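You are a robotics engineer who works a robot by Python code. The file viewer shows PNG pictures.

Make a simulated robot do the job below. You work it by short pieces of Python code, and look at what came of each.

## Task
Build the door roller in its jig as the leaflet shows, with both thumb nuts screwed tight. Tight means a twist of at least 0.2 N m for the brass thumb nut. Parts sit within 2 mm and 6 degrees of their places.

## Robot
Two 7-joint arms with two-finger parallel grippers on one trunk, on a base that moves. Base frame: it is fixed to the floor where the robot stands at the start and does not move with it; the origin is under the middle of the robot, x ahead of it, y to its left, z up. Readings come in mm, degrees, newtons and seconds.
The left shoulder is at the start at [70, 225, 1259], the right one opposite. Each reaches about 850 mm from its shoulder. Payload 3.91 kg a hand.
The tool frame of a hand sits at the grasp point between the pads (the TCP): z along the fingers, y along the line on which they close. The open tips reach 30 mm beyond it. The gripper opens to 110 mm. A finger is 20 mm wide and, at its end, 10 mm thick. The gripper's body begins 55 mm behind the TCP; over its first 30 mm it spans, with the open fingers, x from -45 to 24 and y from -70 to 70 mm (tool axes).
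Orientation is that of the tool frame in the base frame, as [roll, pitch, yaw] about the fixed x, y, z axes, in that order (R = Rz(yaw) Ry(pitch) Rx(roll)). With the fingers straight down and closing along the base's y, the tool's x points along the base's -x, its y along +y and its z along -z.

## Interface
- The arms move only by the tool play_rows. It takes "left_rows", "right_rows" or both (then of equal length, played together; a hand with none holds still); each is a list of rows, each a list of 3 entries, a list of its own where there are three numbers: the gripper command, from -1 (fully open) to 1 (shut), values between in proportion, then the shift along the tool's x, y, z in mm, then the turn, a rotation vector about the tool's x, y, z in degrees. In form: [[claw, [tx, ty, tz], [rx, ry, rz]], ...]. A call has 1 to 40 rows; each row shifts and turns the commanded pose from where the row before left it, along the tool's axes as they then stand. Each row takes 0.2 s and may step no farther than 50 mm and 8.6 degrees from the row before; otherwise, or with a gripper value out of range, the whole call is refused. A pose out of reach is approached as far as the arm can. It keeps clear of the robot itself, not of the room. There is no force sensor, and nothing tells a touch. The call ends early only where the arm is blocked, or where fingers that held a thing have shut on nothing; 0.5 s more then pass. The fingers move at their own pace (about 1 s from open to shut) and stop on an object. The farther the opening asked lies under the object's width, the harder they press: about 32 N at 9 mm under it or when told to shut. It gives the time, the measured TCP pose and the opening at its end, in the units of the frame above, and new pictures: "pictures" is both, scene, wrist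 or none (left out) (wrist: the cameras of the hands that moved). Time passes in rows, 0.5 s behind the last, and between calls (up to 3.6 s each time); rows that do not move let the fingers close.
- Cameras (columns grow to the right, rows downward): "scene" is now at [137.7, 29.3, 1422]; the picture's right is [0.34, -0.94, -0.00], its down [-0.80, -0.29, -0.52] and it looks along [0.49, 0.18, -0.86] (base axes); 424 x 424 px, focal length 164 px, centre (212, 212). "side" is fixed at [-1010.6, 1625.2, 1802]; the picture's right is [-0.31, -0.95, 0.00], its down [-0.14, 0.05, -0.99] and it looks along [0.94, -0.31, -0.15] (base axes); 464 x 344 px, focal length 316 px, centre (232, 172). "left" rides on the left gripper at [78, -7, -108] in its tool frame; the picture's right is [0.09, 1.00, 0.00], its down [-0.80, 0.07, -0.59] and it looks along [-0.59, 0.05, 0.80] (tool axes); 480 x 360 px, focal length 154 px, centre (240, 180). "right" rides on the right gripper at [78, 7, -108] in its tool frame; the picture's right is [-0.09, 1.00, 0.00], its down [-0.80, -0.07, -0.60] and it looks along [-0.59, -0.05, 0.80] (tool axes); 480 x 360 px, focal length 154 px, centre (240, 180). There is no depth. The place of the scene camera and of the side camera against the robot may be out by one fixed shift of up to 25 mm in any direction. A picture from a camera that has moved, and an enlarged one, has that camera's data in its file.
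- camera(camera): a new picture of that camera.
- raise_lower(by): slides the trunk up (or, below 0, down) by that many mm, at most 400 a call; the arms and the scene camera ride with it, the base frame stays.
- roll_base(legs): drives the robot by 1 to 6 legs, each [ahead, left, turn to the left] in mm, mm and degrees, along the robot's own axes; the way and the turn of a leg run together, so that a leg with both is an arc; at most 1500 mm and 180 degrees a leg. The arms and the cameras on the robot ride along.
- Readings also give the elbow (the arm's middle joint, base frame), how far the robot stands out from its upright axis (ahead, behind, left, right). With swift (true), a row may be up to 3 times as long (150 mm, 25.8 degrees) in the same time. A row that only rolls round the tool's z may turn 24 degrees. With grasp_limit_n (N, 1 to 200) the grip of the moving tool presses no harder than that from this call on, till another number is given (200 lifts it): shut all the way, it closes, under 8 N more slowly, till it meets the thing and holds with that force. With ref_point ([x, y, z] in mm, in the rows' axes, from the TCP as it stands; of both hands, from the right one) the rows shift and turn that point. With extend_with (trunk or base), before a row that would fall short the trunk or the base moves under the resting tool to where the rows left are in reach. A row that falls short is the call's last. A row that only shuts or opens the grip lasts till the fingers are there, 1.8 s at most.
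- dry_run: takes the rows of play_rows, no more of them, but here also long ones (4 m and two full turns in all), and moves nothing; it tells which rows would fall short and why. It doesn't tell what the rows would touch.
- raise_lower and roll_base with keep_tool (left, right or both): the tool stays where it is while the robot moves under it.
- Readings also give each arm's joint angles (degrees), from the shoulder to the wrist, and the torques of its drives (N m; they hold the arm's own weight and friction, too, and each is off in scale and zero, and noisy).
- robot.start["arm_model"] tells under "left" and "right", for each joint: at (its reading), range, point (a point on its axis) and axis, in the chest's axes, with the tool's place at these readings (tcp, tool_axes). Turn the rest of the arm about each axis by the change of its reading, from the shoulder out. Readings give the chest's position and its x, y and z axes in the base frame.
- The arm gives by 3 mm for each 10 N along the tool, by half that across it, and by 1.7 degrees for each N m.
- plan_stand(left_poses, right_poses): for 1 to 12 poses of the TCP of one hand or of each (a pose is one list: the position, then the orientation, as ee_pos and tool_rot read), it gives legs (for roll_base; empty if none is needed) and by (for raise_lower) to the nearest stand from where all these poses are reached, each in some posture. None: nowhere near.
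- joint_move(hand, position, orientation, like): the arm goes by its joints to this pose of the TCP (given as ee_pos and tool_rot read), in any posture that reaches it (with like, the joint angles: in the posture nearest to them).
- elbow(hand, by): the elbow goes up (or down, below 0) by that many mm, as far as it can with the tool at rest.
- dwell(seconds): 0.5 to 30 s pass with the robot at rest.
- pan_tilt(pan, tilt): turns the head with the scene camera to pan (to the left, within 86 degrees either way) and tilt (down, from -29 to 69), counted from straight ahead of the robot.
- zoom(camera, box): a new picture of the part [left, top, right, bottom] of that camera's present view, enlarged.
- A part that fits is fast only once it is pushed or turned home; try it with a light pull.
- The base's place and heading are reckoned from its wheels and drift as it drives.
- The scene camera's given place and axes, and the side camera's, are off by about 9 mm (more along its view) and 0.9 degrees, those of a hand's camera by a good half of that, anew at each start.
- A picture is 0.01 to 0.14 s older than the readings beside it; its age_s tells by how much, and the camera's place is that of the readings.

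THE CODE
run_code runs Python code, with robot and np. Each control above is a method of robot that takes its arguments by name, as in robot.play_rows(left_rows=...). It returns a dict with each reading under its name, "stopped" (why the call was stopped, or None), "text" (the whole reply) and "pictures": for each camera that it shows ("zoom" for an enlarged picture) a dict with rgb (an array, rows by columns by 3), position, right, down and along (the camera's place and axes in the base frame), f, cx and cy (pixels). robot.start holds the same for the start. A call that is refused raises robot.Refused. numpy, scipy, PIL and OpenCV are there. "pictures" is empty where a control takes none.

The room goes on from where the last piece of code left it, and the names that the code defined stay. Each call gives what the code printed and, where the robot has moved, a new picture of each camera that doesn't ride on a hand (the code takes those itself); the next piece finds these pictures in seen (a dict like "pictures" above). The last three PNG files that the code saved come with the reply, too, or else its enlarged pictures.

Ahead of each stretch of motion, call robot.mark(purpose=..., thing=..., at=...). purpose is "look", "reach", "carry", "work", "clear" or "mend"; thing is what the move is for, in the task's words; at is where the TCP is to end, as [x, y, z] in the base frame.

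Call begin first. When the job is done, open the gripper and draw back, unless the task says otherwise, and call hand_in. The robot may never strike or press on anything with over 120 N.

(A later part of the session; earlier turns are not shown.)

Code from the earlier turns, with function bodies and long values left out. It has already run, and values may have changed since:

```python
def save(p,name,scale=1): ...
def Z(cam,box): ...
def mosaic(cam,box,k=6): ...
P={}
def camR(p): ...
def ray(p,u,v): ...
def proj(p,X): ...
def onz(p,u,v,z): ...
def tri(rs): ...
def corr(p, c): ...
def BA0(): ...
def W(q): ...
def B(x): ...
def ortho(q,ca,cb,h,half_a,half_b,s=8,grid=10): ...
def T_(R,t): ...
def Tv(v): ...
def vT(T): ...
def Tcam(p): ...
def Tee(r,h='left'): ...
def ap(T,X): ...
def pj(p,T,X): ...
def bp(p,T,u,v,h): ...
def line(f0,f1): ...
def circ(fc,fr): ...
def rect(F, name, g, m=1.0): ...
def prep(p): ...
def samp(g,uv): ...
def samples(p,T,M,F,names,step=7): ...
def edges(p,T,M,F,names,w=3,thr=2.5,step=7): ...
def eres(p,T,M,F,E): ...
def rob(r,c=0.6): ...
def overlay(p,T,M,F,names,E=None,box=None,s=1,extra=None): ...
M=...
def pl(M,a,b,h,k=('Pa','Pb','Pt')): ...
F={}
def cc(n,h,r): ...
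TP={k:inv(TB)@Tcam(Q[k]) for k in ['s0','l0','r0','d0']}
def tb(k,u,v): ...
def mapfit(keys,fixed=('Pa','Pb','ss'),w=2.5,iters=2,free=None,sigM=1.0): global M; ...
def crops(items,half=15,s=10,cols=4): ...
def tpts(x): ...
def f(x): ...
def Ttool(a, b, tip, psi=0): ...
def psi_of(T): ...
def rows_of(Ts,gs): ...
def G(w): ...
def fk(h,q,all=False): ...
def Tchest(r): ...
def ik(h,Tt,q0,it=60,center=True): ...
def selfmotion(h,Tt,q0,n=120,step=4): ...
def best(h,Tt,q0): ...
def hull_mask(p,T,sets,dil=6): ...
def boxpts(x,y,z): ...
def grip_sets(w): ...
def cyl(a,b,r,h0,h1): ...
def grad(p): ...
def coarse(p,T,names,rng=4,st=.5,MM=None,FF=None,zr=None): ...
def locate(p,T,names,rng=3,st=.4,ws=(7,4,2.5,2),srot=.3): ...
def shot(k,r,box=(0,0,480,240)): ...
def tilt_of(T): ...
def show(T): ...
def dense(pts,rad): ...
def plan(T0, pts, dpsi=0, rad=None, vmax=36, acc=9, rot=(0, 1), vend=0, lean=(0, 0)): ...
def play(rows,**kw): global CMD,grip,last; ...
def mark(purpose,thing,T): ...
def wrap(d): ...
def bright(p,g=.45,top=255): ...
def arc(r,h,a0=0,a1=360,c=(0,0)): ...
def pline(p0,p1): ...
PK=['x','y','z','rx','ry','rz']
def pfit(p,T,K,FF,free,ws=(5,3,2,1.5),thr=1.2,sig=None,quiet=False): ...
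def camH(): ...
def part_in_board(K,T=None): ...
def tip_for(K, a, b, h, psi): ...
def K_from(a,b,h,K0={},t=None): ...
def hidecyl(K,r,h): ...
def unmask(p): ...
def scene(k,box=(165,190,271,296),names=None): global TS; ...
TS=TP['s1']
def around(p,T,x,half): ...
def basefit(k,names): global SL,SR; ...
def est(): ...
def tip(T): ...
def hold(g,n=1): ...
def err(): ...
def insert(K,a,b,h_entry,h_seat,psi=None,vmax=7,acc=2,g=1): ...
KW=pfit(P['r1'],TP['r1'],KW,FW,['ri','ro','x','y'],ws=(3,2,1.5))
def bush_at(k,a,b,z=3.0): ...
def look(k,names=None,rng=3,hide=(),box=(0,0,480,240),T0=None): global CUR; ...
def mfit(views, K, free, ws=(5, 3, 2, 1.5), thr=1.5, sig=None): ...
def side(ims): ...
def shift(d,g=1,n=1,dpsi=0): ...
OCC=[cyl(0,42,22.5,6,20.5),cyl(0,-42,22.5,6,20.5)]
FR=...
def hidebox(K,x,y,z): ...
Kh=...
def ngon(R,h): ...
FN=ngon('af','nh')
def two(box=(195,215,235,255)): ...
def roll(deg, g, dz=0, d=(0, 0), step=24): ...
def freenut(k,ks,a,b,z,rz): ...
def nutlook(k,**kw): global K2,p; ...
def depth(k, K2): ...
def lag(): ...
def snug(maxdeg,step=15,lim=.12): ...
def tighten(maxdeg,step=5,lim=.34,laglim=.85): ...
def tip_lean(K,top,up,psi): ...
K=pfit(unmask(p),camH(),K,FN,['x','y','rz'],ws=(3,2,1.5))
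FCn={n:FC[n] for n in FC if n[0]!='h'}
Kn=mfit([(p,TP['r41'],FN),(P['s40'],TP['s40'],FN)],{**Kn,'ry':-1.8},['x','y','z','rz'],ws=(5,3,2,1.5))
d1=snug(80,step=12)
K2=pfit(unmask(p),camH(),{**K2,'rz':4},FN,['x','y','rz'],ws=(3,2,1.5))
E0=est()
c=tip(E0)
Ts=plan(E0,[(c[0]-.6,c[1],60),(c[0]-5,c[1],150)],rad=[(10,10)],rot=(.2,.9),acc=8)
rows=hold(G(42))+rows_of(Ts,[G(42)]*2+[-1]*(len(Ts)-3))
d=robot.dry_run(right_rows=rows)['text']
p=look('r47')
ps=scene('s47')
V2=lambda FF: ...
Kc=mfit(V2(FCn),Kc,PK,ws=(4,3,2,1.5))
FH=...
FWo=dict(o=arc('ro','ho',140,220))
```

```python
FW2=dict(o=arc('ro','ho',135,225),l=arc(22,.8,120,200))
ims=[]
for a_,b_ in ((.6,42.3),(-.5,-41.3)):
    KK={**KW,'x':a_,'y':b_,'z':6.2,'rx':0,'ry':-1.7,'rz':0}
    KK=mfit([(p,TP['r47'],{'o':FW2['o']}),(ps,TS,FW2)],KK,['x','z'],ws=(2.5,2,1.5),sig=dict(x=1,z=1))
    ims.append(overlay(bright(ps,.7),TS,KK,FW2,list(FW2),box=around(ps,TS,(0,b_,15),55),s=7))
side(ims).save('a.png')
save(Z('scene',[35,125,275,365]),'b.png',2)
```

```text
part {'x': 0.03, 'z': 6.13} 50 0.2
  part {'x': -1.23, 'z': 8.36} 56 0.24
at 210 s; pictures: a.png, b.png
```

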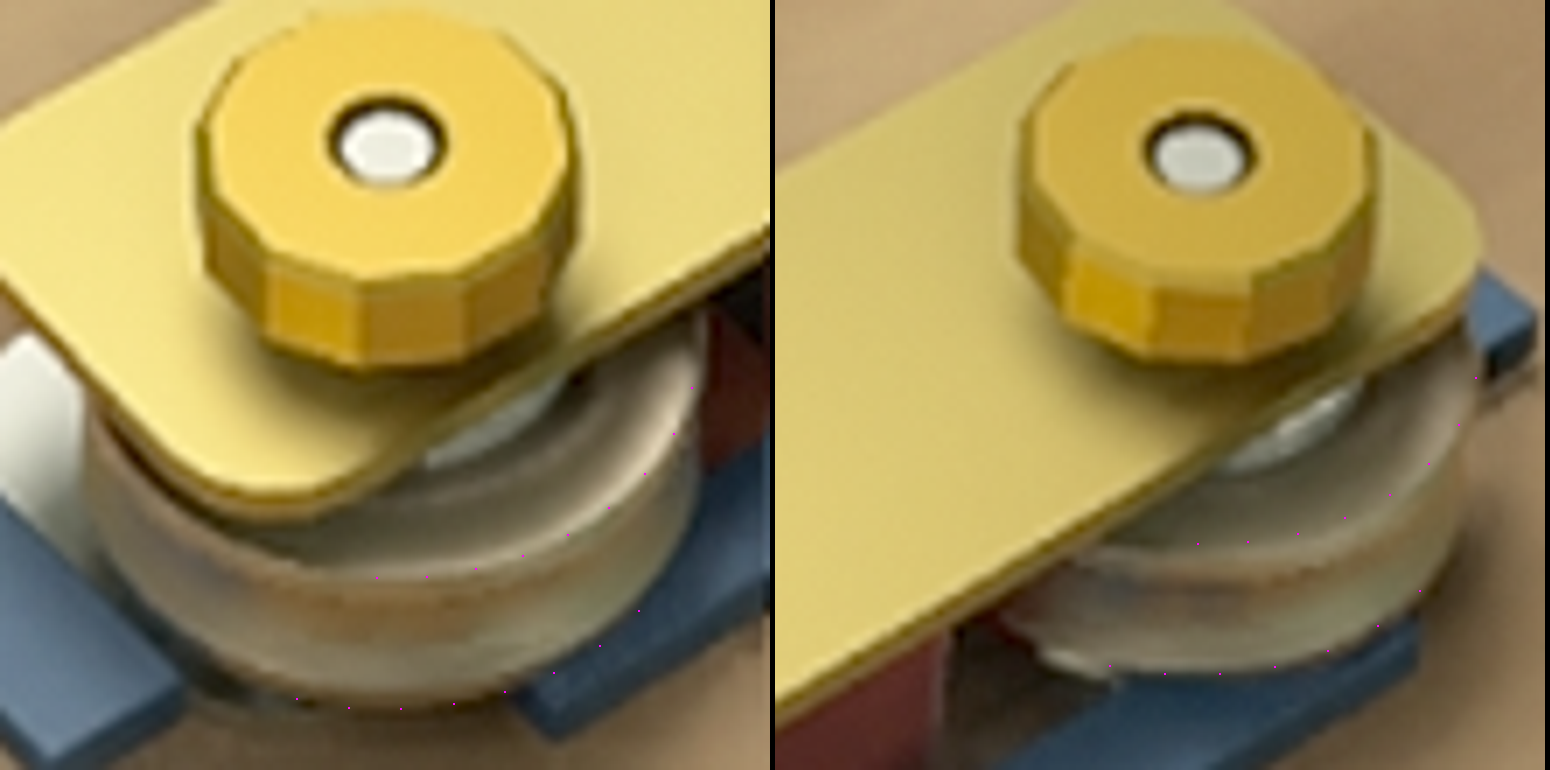

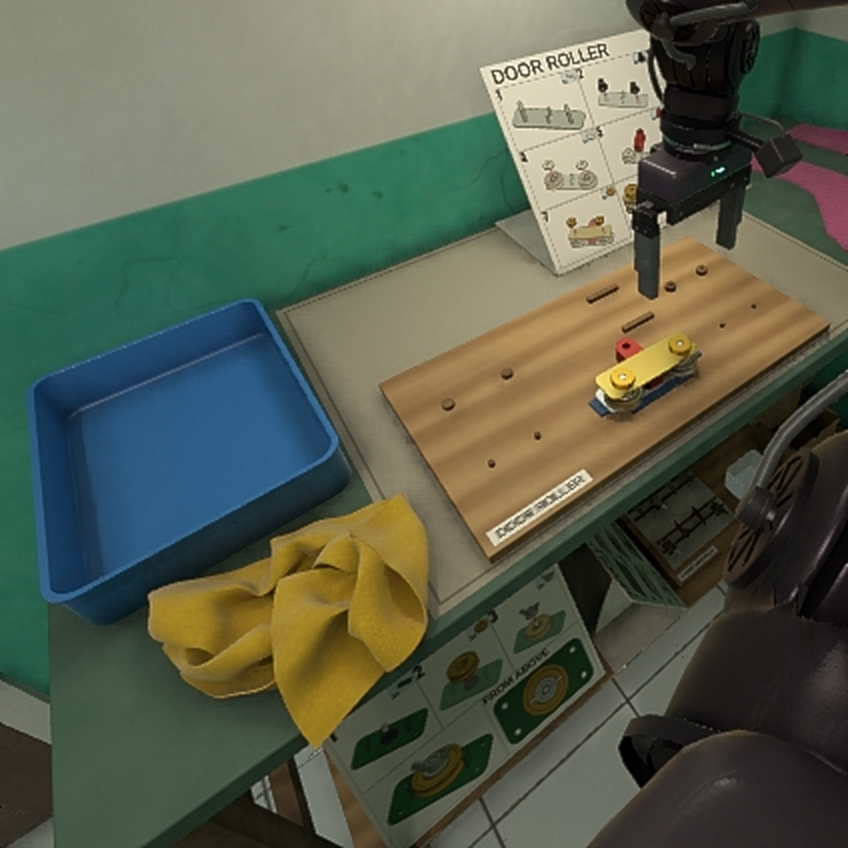

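```python
FW3=dict(o=arc('ro','ho',110,230),l=arc(22,.8,110,200))
ims=[]
for k,KK in (('s26',{**KW,'x':-.3,'y':-41.2,'z':5.8,'rx':0,'ry':0,'rz':0}),('s29',{**KW,'x':-.3,'y':-41.2,'z':5.8,'rx':0,'ry':0,'rz':0}),('s47',{**KW,'x':-.7,'y':-41.3,'z':6.2,'rx':0,'ry':-1.7,'rz':0})):
    ims.append(overlay(bright(P[k],.8),TP[k],KK,FW3,list(FW3),box=around(P[k],TP[k],(-3,-41,12),42),s=7))
side(ims).save('a.png')
ims=[]
for k,KK in (('r24',{**KW,'x':-.3,'y':-41.2,'z':5.8,'rx':0,'ry':0,'rz':0}),('r46',{**KW,'x':-.7,'y':-41.3,'z':6.2,'rx':0,'ry':-1.7,'rz':0}),('r47',{**KW,'x':-.7,'y':-41.3,'z':6.2,'rx':0,'ry':-1.7,'rz':0})):
    q=bright(P[k],.8); q['mask']=None; h=170 if k!='r47' else 90
    ims.append(overlay(q,TP[k],KK,FW3,list(FW3),box=around(P[k],TP[k],(-5,-41,15),h),s=294/h))
side(ims).save('b.png')
```

```text
at 210 s; pictures: a.png, b.png
```

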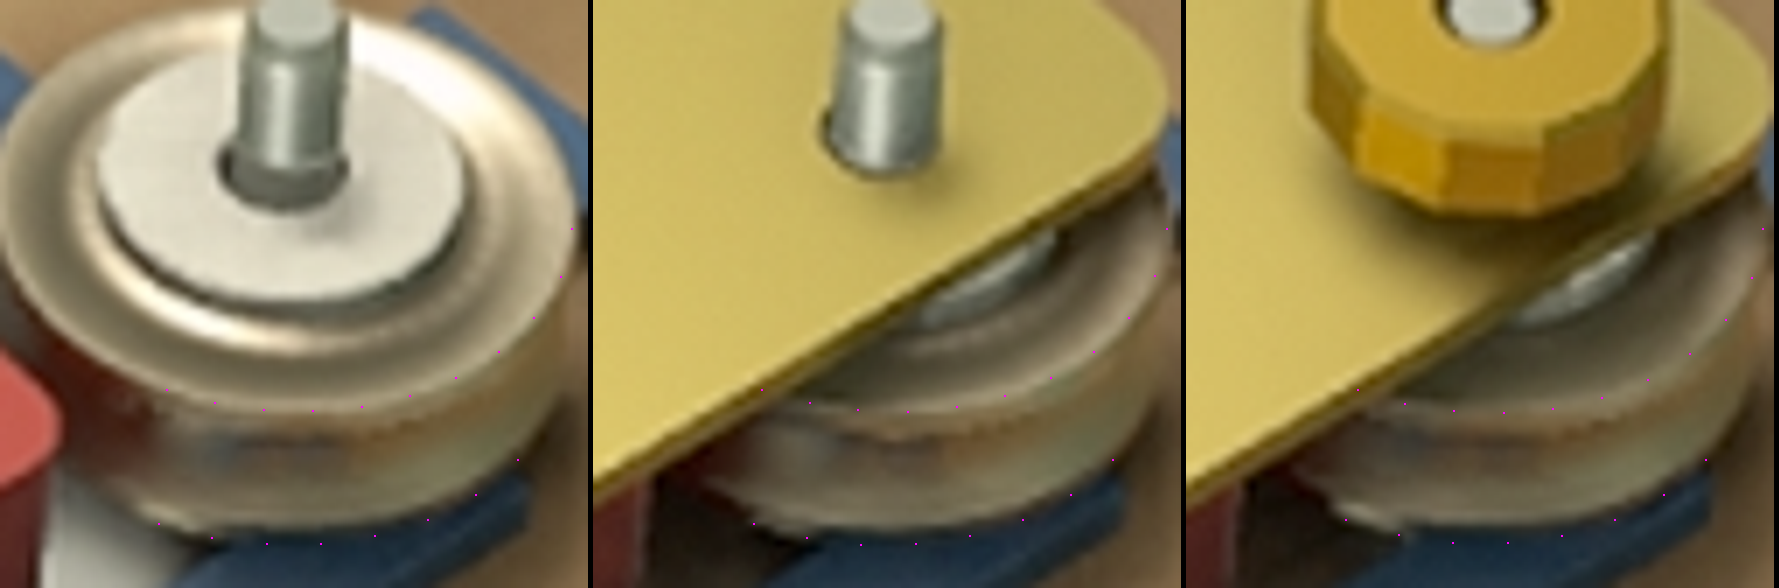

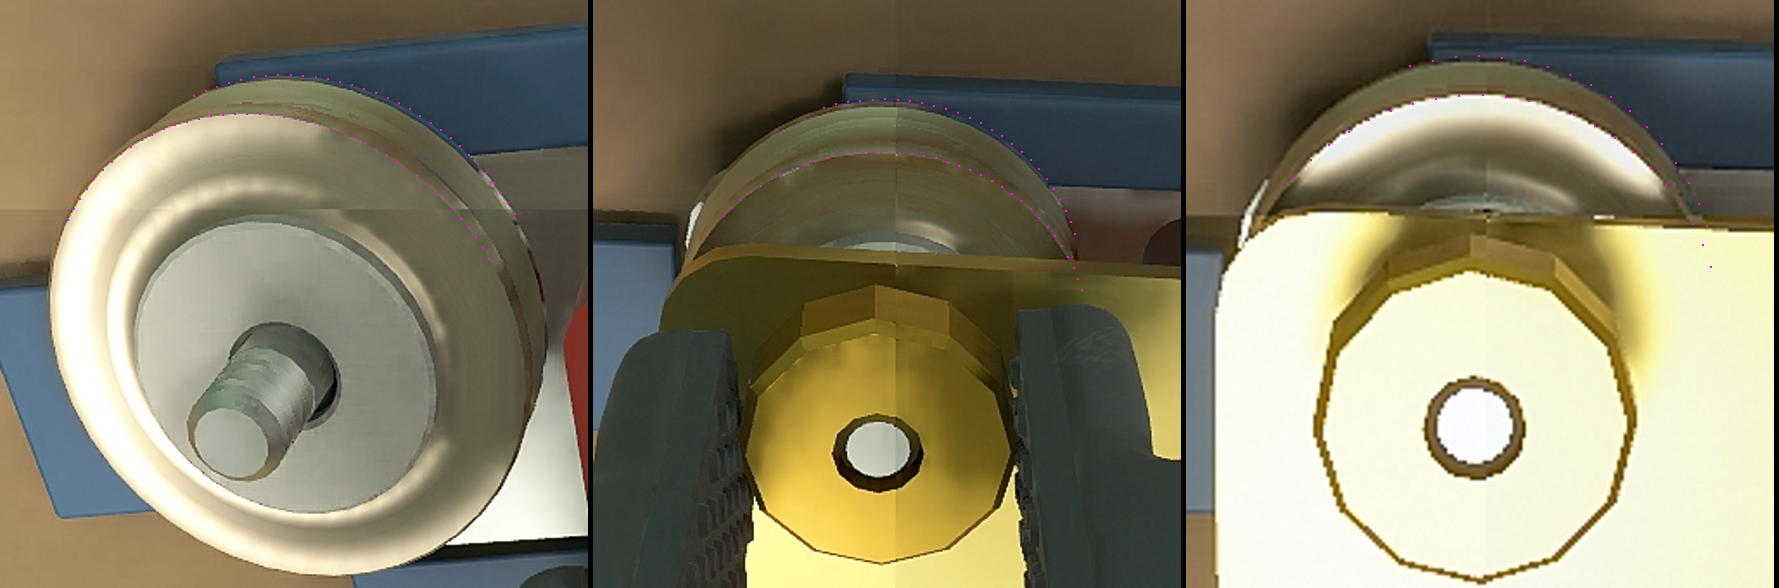

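Request:
hand_in()

```text
Handed in.
```

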